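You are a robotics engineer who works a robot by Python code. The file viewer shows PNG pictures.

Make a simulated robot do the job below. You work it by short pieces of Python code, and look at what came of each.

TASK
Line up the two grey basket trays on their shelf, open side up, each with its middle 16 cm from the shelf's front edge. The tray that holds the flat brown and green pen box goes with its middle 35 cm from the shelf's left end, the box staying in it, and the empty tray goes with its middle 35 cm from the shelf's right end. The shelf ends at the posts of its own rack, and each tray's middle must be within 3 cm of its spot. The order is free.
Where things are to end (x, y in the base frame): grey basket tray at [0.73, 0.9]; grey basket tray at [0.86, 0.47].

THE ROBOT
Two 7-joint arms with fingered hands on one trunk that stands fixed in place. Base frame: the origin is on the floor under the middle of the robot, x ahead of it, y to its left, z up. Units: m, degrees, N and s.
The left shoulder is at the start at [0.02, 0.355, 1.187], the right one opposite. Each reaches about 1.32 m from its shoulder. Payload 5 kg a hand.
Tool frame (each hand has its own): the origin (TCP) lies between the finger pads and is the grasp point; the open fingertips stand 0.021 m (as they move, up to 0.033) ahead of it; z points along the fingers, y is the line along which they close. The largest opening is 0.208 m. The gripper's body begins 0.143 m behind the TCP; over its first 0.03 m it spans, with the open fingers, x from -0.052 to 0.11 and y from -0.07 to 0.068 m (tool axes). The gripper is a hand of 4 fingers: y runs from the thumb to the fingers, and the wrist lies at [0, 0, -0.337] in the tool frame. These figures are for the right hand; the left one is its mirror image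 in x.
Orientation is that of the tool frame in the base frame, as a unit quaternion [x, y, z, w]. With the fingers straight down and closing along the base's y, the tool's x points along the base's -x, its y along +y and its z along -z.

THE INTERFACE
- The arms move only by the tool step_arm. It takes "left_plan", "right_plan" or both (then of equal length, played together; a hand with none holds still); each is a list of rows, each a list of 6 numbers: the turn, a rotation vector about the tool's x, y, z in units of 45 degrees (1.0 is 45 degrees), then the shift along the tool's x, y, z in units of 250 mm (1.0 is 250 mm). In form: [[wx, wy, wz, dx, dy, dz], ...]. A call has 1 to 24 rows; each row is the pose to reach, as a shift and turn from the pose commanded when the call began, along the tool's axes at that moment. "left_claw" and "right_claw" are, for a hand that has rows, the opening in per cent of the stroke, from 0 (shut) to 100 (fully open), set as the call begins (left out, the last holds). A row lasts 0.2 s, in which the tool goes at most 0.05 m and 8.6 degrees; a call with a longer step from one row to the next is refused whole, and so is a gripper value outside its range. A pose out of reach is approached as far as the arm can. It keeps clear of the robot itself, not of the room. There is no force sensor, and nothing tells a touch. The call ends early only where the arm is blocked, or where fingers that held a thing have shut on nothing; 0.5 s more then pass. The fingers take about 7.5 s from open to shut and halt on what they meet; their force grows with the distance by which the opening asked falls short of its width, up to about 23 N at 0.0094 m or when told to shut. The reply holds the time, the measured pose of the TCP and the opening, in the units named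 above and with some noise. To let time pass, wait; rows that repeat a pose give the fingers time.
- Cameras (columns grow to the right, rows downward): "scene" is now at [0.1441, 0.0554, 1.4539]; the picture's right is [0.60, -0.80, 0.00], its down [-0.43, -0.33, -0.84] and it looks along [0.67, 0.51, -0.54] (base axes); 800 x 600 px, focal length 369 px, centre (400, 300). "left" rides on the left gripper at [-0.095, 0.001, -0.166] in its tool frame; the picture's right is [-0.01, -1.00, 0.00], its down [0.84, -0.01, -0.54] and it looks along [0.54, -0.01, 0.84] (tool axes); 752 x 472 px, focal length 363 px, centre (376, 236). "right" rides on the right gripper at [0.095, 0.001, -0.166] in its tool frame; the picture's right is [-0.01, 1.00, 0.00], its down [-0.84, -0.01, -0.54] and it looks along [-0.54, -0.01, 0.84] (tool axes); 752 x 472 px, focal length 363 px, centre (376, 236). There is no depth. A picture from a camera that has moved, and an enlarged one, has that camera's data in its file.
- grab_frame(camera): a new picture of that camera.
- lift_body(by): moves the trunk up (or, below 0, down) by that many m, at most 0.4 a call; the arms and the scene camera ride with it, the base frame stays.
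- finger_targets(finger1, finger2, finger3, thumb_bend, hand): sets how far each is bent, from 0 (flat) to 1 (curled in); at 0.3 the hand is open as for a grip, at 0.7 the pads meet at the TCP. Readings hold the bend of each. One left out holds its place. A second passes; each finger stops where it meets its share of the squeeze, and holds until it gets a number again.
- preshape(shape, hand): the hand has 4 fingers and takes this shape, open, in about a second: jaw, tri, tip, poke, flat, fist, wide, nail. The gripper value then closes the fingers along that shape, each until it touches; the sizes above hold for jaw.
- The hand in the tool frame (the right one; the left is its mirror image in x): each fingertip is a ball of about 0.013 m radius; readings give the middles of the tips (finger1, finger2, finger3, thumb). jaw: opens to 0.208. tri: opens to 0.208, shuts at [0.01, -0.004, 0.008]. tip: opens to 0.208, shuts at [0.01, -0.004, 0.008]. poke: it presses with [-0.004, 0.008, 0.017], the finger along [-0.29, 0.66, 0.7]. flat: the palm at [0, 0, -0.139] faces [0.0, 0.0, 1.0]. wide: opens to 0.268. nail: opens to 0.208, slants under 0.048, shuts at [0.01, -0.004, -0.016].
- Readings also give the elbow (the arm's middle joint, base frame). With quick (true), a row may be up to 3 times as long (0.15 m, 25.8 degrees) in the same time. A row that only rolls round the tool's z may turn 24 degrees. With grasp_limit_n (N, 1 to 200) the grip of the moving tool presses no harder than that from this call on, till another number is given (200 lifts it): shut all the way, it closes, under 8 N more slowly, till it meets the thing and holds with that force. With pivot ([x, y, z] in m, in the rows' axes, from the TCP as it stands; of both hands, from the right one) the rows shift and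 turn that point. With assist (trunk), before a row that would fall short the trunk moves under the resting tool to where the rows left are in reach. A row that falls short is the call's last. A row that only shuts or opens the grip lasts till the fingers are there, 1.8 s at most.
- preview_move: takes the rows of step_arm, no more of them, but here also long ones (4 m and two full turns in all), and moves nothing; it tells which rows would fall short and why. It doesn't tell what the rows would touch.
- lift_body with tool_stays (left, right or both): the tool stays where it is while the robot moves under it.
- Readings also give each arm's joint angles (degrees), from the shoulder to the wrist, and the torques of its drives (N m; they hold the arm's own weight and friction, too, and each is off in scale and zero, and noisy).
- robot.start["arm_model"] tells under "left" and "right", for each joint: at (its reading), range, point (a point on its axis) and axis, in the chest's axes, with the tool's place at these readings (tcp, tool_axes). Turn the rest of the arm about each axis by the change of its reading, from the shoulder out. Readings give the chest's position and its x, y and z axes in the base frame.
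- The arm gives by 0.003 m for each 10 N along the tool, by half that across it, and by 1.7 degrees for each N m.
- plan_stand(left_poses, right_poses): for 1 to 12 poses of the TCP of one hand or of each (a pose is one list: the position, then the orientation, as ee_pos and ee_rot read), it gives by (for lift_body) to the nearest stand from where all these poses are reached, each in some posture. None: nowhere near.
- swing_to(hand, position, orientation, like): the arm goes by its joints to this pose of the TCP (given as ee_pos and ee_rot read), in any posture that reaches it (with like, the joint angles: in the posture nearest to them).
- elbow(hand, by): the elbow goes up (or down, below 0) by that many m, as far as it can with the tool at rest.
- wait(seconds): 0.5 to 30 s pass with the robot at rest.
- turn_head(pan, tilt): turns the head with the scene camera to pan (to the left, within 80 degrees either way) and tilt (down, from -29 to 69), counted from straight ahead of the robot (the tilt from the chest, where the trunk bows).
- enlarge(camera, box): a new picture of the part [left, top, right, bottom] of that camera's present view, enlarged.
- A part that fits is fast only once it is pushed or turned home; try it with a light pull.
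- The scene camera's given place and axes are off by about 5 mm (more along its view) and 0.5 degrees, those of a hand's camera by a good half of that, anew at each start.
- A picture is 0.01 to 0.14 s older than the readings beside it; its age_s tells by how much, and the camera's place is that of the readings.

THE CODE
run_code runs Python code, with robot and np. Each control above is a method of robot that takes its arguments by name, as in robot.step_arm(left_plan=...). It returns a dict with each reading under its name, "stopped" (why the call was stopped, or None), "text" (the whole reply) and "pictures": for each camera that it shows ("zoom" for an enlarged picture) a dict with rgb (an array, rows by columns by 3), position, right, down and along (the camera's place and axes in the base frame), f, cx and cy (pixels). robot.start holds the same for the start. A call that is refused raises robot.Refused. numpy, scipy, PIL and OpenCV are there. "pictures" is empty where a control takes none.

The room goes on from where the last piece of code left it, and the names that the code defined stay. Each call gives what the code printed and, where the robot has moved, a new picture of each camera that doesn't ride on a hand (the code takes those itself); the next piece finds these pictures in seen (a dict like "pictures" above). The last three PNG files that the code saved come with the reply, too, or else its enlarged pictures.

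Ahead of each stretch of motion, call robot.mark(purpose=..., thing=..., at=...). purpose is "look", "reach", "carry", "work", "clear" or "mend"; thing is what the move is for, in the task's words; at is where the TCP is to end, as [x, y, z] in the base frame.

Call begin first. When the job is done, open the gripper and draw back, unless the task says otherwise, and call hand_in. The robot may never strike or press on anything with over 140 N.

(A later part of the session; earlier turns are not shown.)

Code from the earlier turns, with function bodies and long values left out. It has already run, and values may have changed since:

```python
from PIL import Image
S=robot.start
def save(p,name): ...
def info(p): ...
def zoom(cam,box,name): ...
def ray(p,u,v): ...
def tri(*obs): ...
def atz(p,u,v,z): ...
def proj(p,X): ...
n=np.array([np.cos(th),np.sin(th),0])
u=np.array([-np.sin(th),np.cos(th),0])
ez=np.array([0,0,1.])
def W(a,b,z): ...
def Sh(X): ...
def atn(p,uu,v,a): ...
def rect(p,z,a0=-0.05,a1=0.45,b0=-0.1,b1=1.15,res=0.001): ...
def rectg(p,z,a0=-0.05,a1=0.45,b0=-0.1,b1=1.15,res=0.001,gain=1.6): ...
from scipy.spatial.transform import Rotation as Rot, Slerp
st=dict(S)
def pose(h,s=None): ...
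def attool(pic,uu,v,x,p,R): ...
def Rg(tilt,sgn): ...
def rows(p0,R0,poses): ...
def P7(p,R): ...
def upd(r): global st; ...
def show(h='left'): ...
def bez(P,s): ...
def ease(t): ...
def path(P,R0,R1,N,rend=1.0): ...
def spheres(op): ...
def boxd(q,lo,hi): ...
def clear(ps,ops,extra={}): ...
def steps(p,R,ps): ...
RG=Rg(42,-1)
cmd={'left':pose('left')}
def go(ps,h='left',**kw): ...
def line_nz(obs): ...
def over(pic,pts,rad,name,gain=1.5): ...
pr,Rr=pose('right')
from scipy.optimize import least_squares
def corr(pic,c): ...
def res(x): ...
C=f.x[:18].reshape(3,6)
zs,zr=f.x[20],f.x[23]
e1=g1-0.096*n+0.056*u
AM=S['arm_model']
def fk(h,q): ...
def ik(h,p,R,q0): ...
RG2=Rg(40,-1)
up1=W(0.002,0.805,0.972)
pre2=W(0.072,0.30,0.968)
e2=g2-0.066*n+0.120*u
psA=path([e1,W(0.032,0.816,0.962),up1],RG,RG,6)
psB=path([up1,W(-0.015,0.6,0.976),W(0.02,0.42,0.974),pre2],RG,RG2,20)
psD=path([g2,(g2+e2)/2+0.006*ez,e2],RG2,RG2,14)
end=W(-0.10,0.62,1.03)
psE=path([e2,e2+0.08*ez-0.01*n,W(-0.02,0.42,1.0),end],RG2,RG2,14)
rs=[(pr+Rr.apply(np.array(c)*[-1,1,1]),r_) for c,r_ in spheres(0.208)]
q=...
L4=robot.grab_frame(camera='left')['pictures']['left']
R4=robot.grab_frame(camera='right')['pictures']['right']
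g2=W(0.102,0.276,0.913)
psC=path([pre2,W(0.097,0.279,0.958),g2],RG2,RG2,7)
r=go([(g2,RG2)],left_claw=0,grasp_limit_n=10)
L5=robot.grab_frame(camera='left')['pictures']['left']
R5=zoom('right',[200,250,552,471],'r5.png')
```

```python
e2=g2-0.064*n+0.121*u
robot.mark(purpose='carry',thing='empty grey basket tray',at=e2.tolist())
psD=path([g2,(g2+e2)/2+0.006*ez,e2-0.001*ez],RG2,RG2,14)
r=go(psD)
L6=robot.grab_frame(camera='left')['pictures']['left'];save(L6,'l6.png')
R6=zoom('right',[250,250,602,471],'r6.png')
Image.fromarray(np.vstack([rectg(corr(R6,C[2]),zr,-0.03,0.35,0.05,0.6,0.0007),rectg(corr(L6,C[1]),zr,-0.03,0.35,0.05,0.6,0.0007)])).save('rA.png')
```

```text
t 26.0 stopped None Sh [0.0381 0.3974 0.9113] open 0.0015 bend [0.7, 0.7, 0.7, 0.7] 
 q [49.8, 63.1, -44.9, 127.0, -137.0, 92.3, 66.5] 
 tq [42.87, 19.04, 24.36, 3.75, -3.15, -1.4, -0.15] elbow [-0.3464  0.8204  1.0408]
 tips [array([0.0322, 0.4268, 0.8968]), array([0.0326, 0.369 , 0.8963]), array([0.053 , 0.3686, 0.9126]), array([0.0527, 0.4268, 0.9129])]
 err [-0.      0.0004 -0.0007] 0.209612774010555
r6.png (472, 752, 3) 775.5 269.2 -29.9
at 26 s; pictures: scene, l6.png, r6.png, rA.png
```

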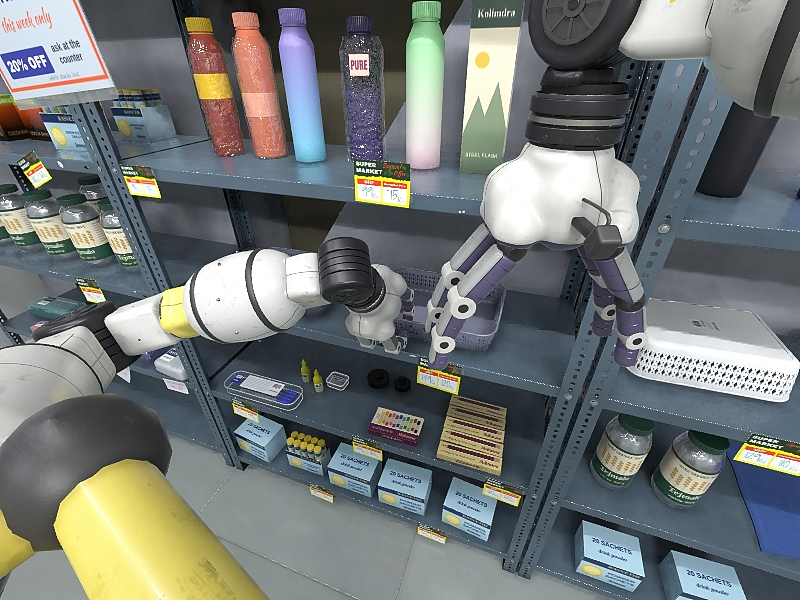

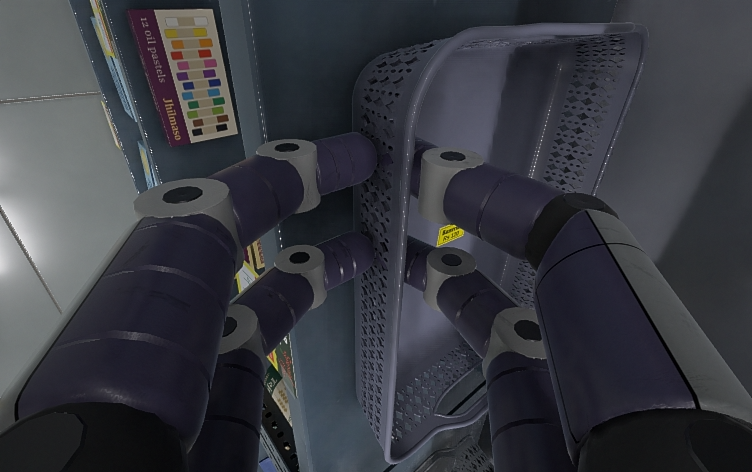

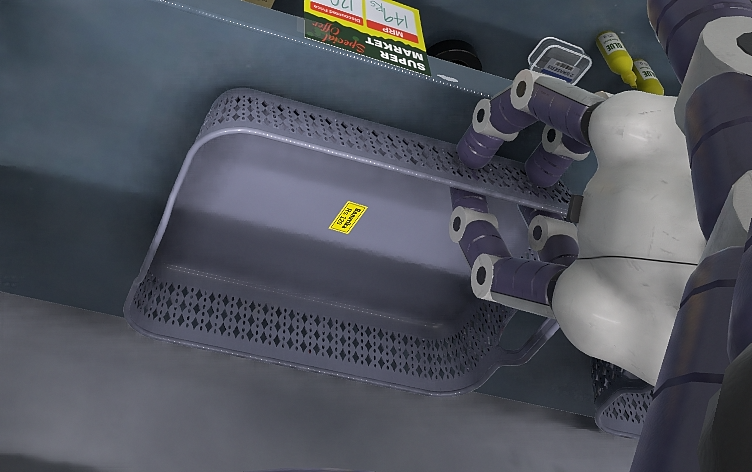

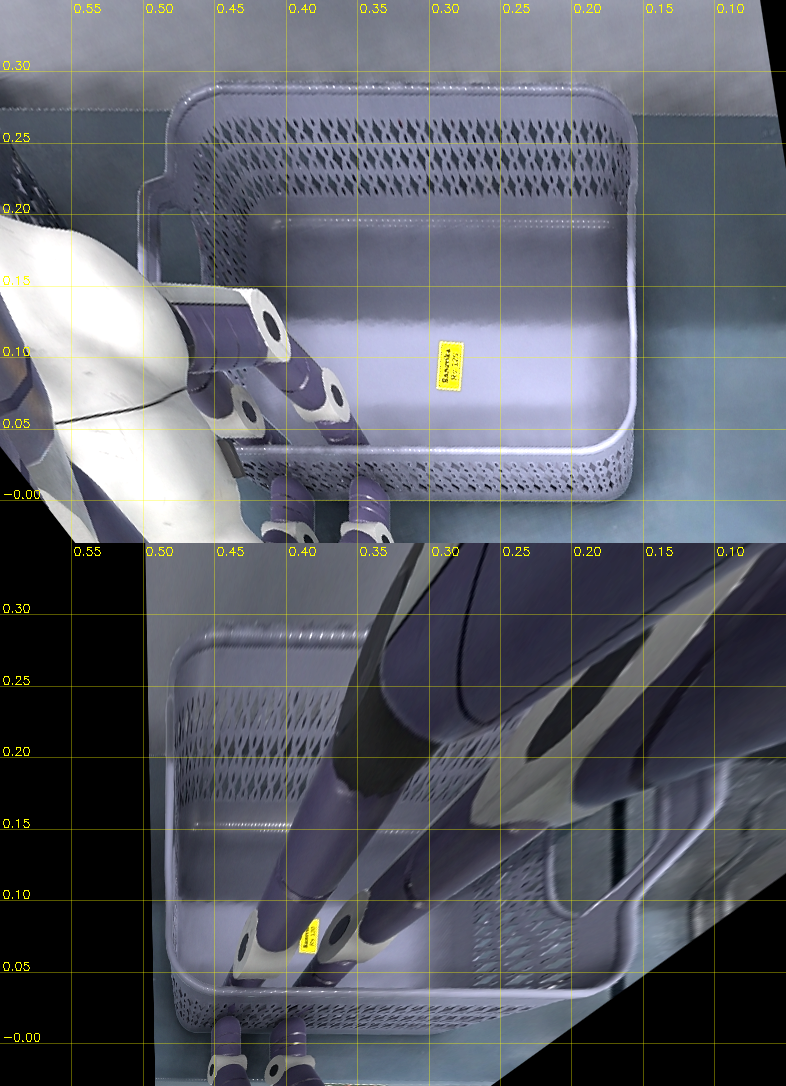

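```python
p,R=cmd['left']
end=W(-0.14,0.43,1.05);RE=Rg(25,-1)
psE=path([p,p+0.085*ez-0.008*n,W(-0.04,0.41,1.02),end],RG2,RE,16)
ops=np.minimum(0.037+0.01*np.arange(1,17),0.125)
cl=clear(psE,ops,{'rim':((0.033,0.15,0.925),(0.04,0.49,0.934))});print(cl,steps(p,R,psE))
pv=robot.preview_move(left_plan=rows(p,R,psE))['text'];print(pv)
dm=min(np.linalg.norm(p_+R_.apply(c)-b)-ra-rb for (p_,R_),op in zip(psE,ops) for c,ra in spheres(op) for b,rb in rs);print(dm)
if pv.startswith('every') and min(cl.values())>0.002 and dm>0.04:
    robot.mark(purpose='clear',thing='empty grey basket tray',at=end.tolist())
    r=go([(p,R)],left_claw=18)
    assert st['left_opening']>0.028 and not r['stopped']
    r=go(psE,left_claw=60)
    z7=zoom('scene',[160,150,600,480],'z7.png')
    R7=robot.grab_frame(camera='right')['pictures']['right']
    Image.fromarray(np.vstack([rectg(corr(z7,C[0]),zr,-0.05,0.37),rectg(corr(R7,C[2]),zr,-0.05,0.37)])).save('rA.png')
```

```text
{'upper': 0.041, 'shelf': 0.004, 'postL': 0.562, 'postR': 0.319, 'rim': 0.023} (np.float64(0.022424755228652272), np.float64(1.3989257812499996))
every row is in reach
left fingertips at the last pose, as now bent (base frame): [[0.526, 0.513, 1.035], [0.543, 0.458, 1.035], [0.566, 0.465, 1.046], [0.549, 0.52, 1.046]]
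0.09076774528820983
t 27.2 stopped None Sh [0.0381 0.3973 0.9114] open 0.0375 bend [0.63, 0.63, 0.63, 0.63] 
 q [49.6, 63.2, -44.9, 127.1, -137.3, 92.0, 66.8] 
 tq [41.66, 19.37, 24.56, 2.61, -2.51, -1.33, -0.03] elbow [-0.3469  0.8209  1.0408]
 tips [array([0.0201, 0.4263, 0.886 ]), array([0.0188, 0.3673, 0.8849]), array([0.0673, 0.3681, 0.9249]), array([0.0688, 0.4269, 0.9249])]
 err [ 0.0001  0.0003 -0.0006] 0.08518949280454638
t 30.9 stopped None Sh [-0.1381  0.4306  1.0487] open 0.127 bend [0.46, 0.46, 0.46, 0.46] 
 q [76.5, 71.8, -49.3, 136.9, -98.2, 107.4, 75.4] 
 tq [33.46, 5.53, 18.91, -8.67, -1.84, -0.72, 0.0] elbow [-0.3594  0.8591  1.1682]
 tips [array([-0.2033,  0.46  ,  1.0088]), array([-0.2029,  0.4014,  1.0098]), array([-0.0666,  0.4016,  1.0724]), array([-0.0659,  0.4594,  1.0733])]
 err [ 0.0016  0.0011 -0.0013] 0.32418569883388326
z7.png (600, 800, 3) 670.4 436.4 272.7
at 31 s; pictures: scene, z7.png, rA.png
```

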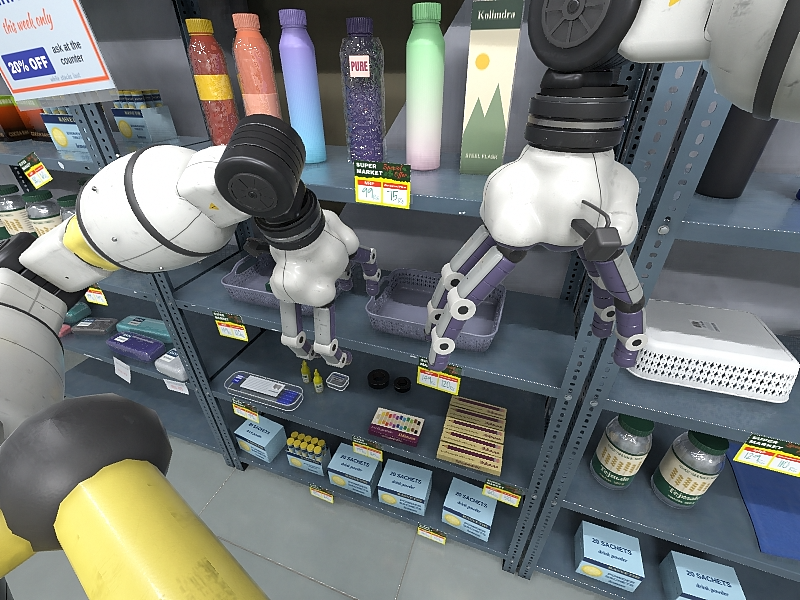

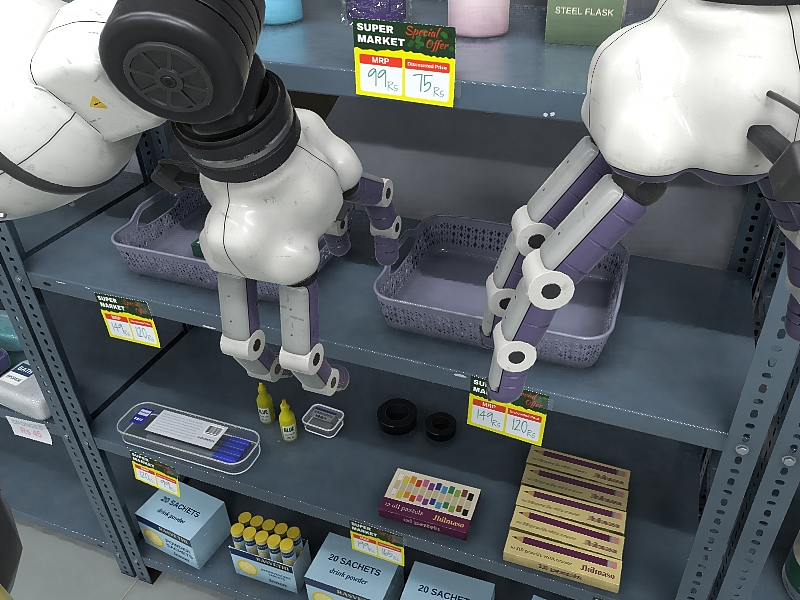

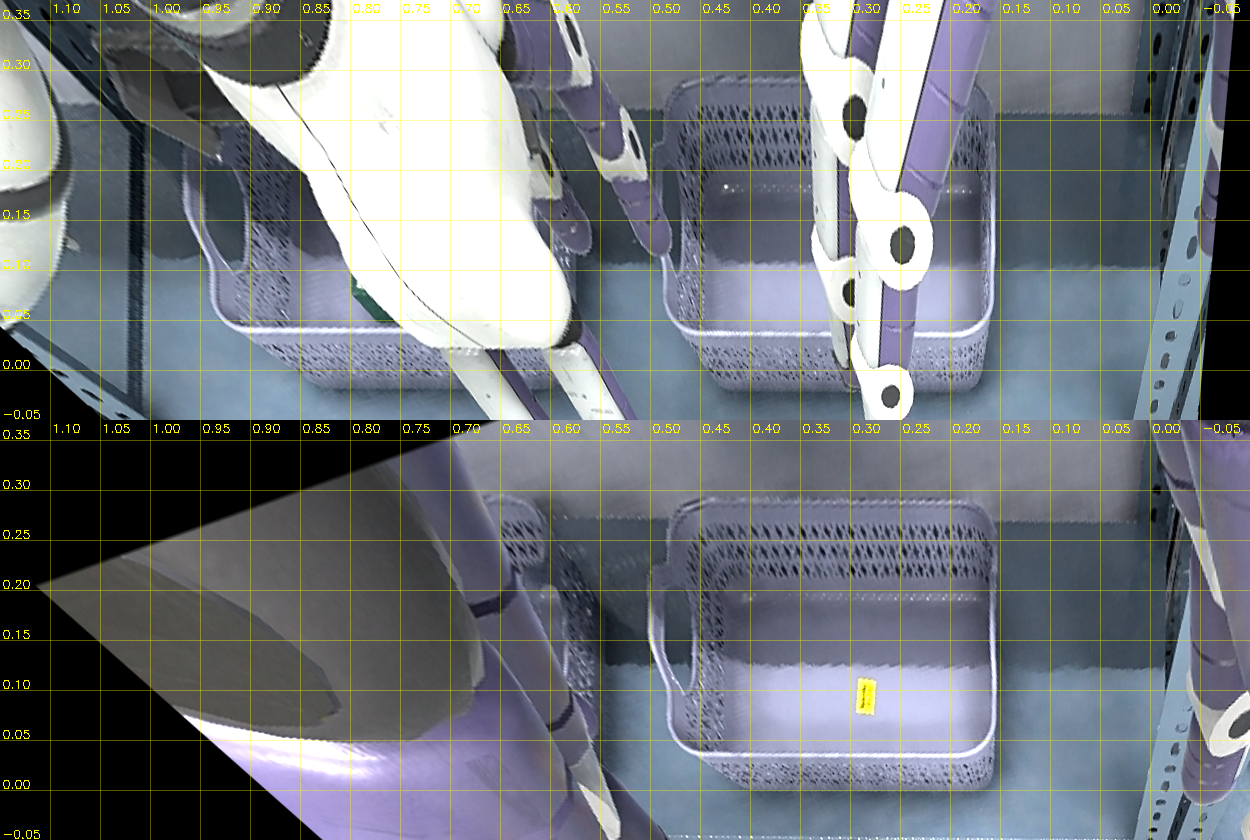

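Request:
hand_in()

```text
Handed in.
```

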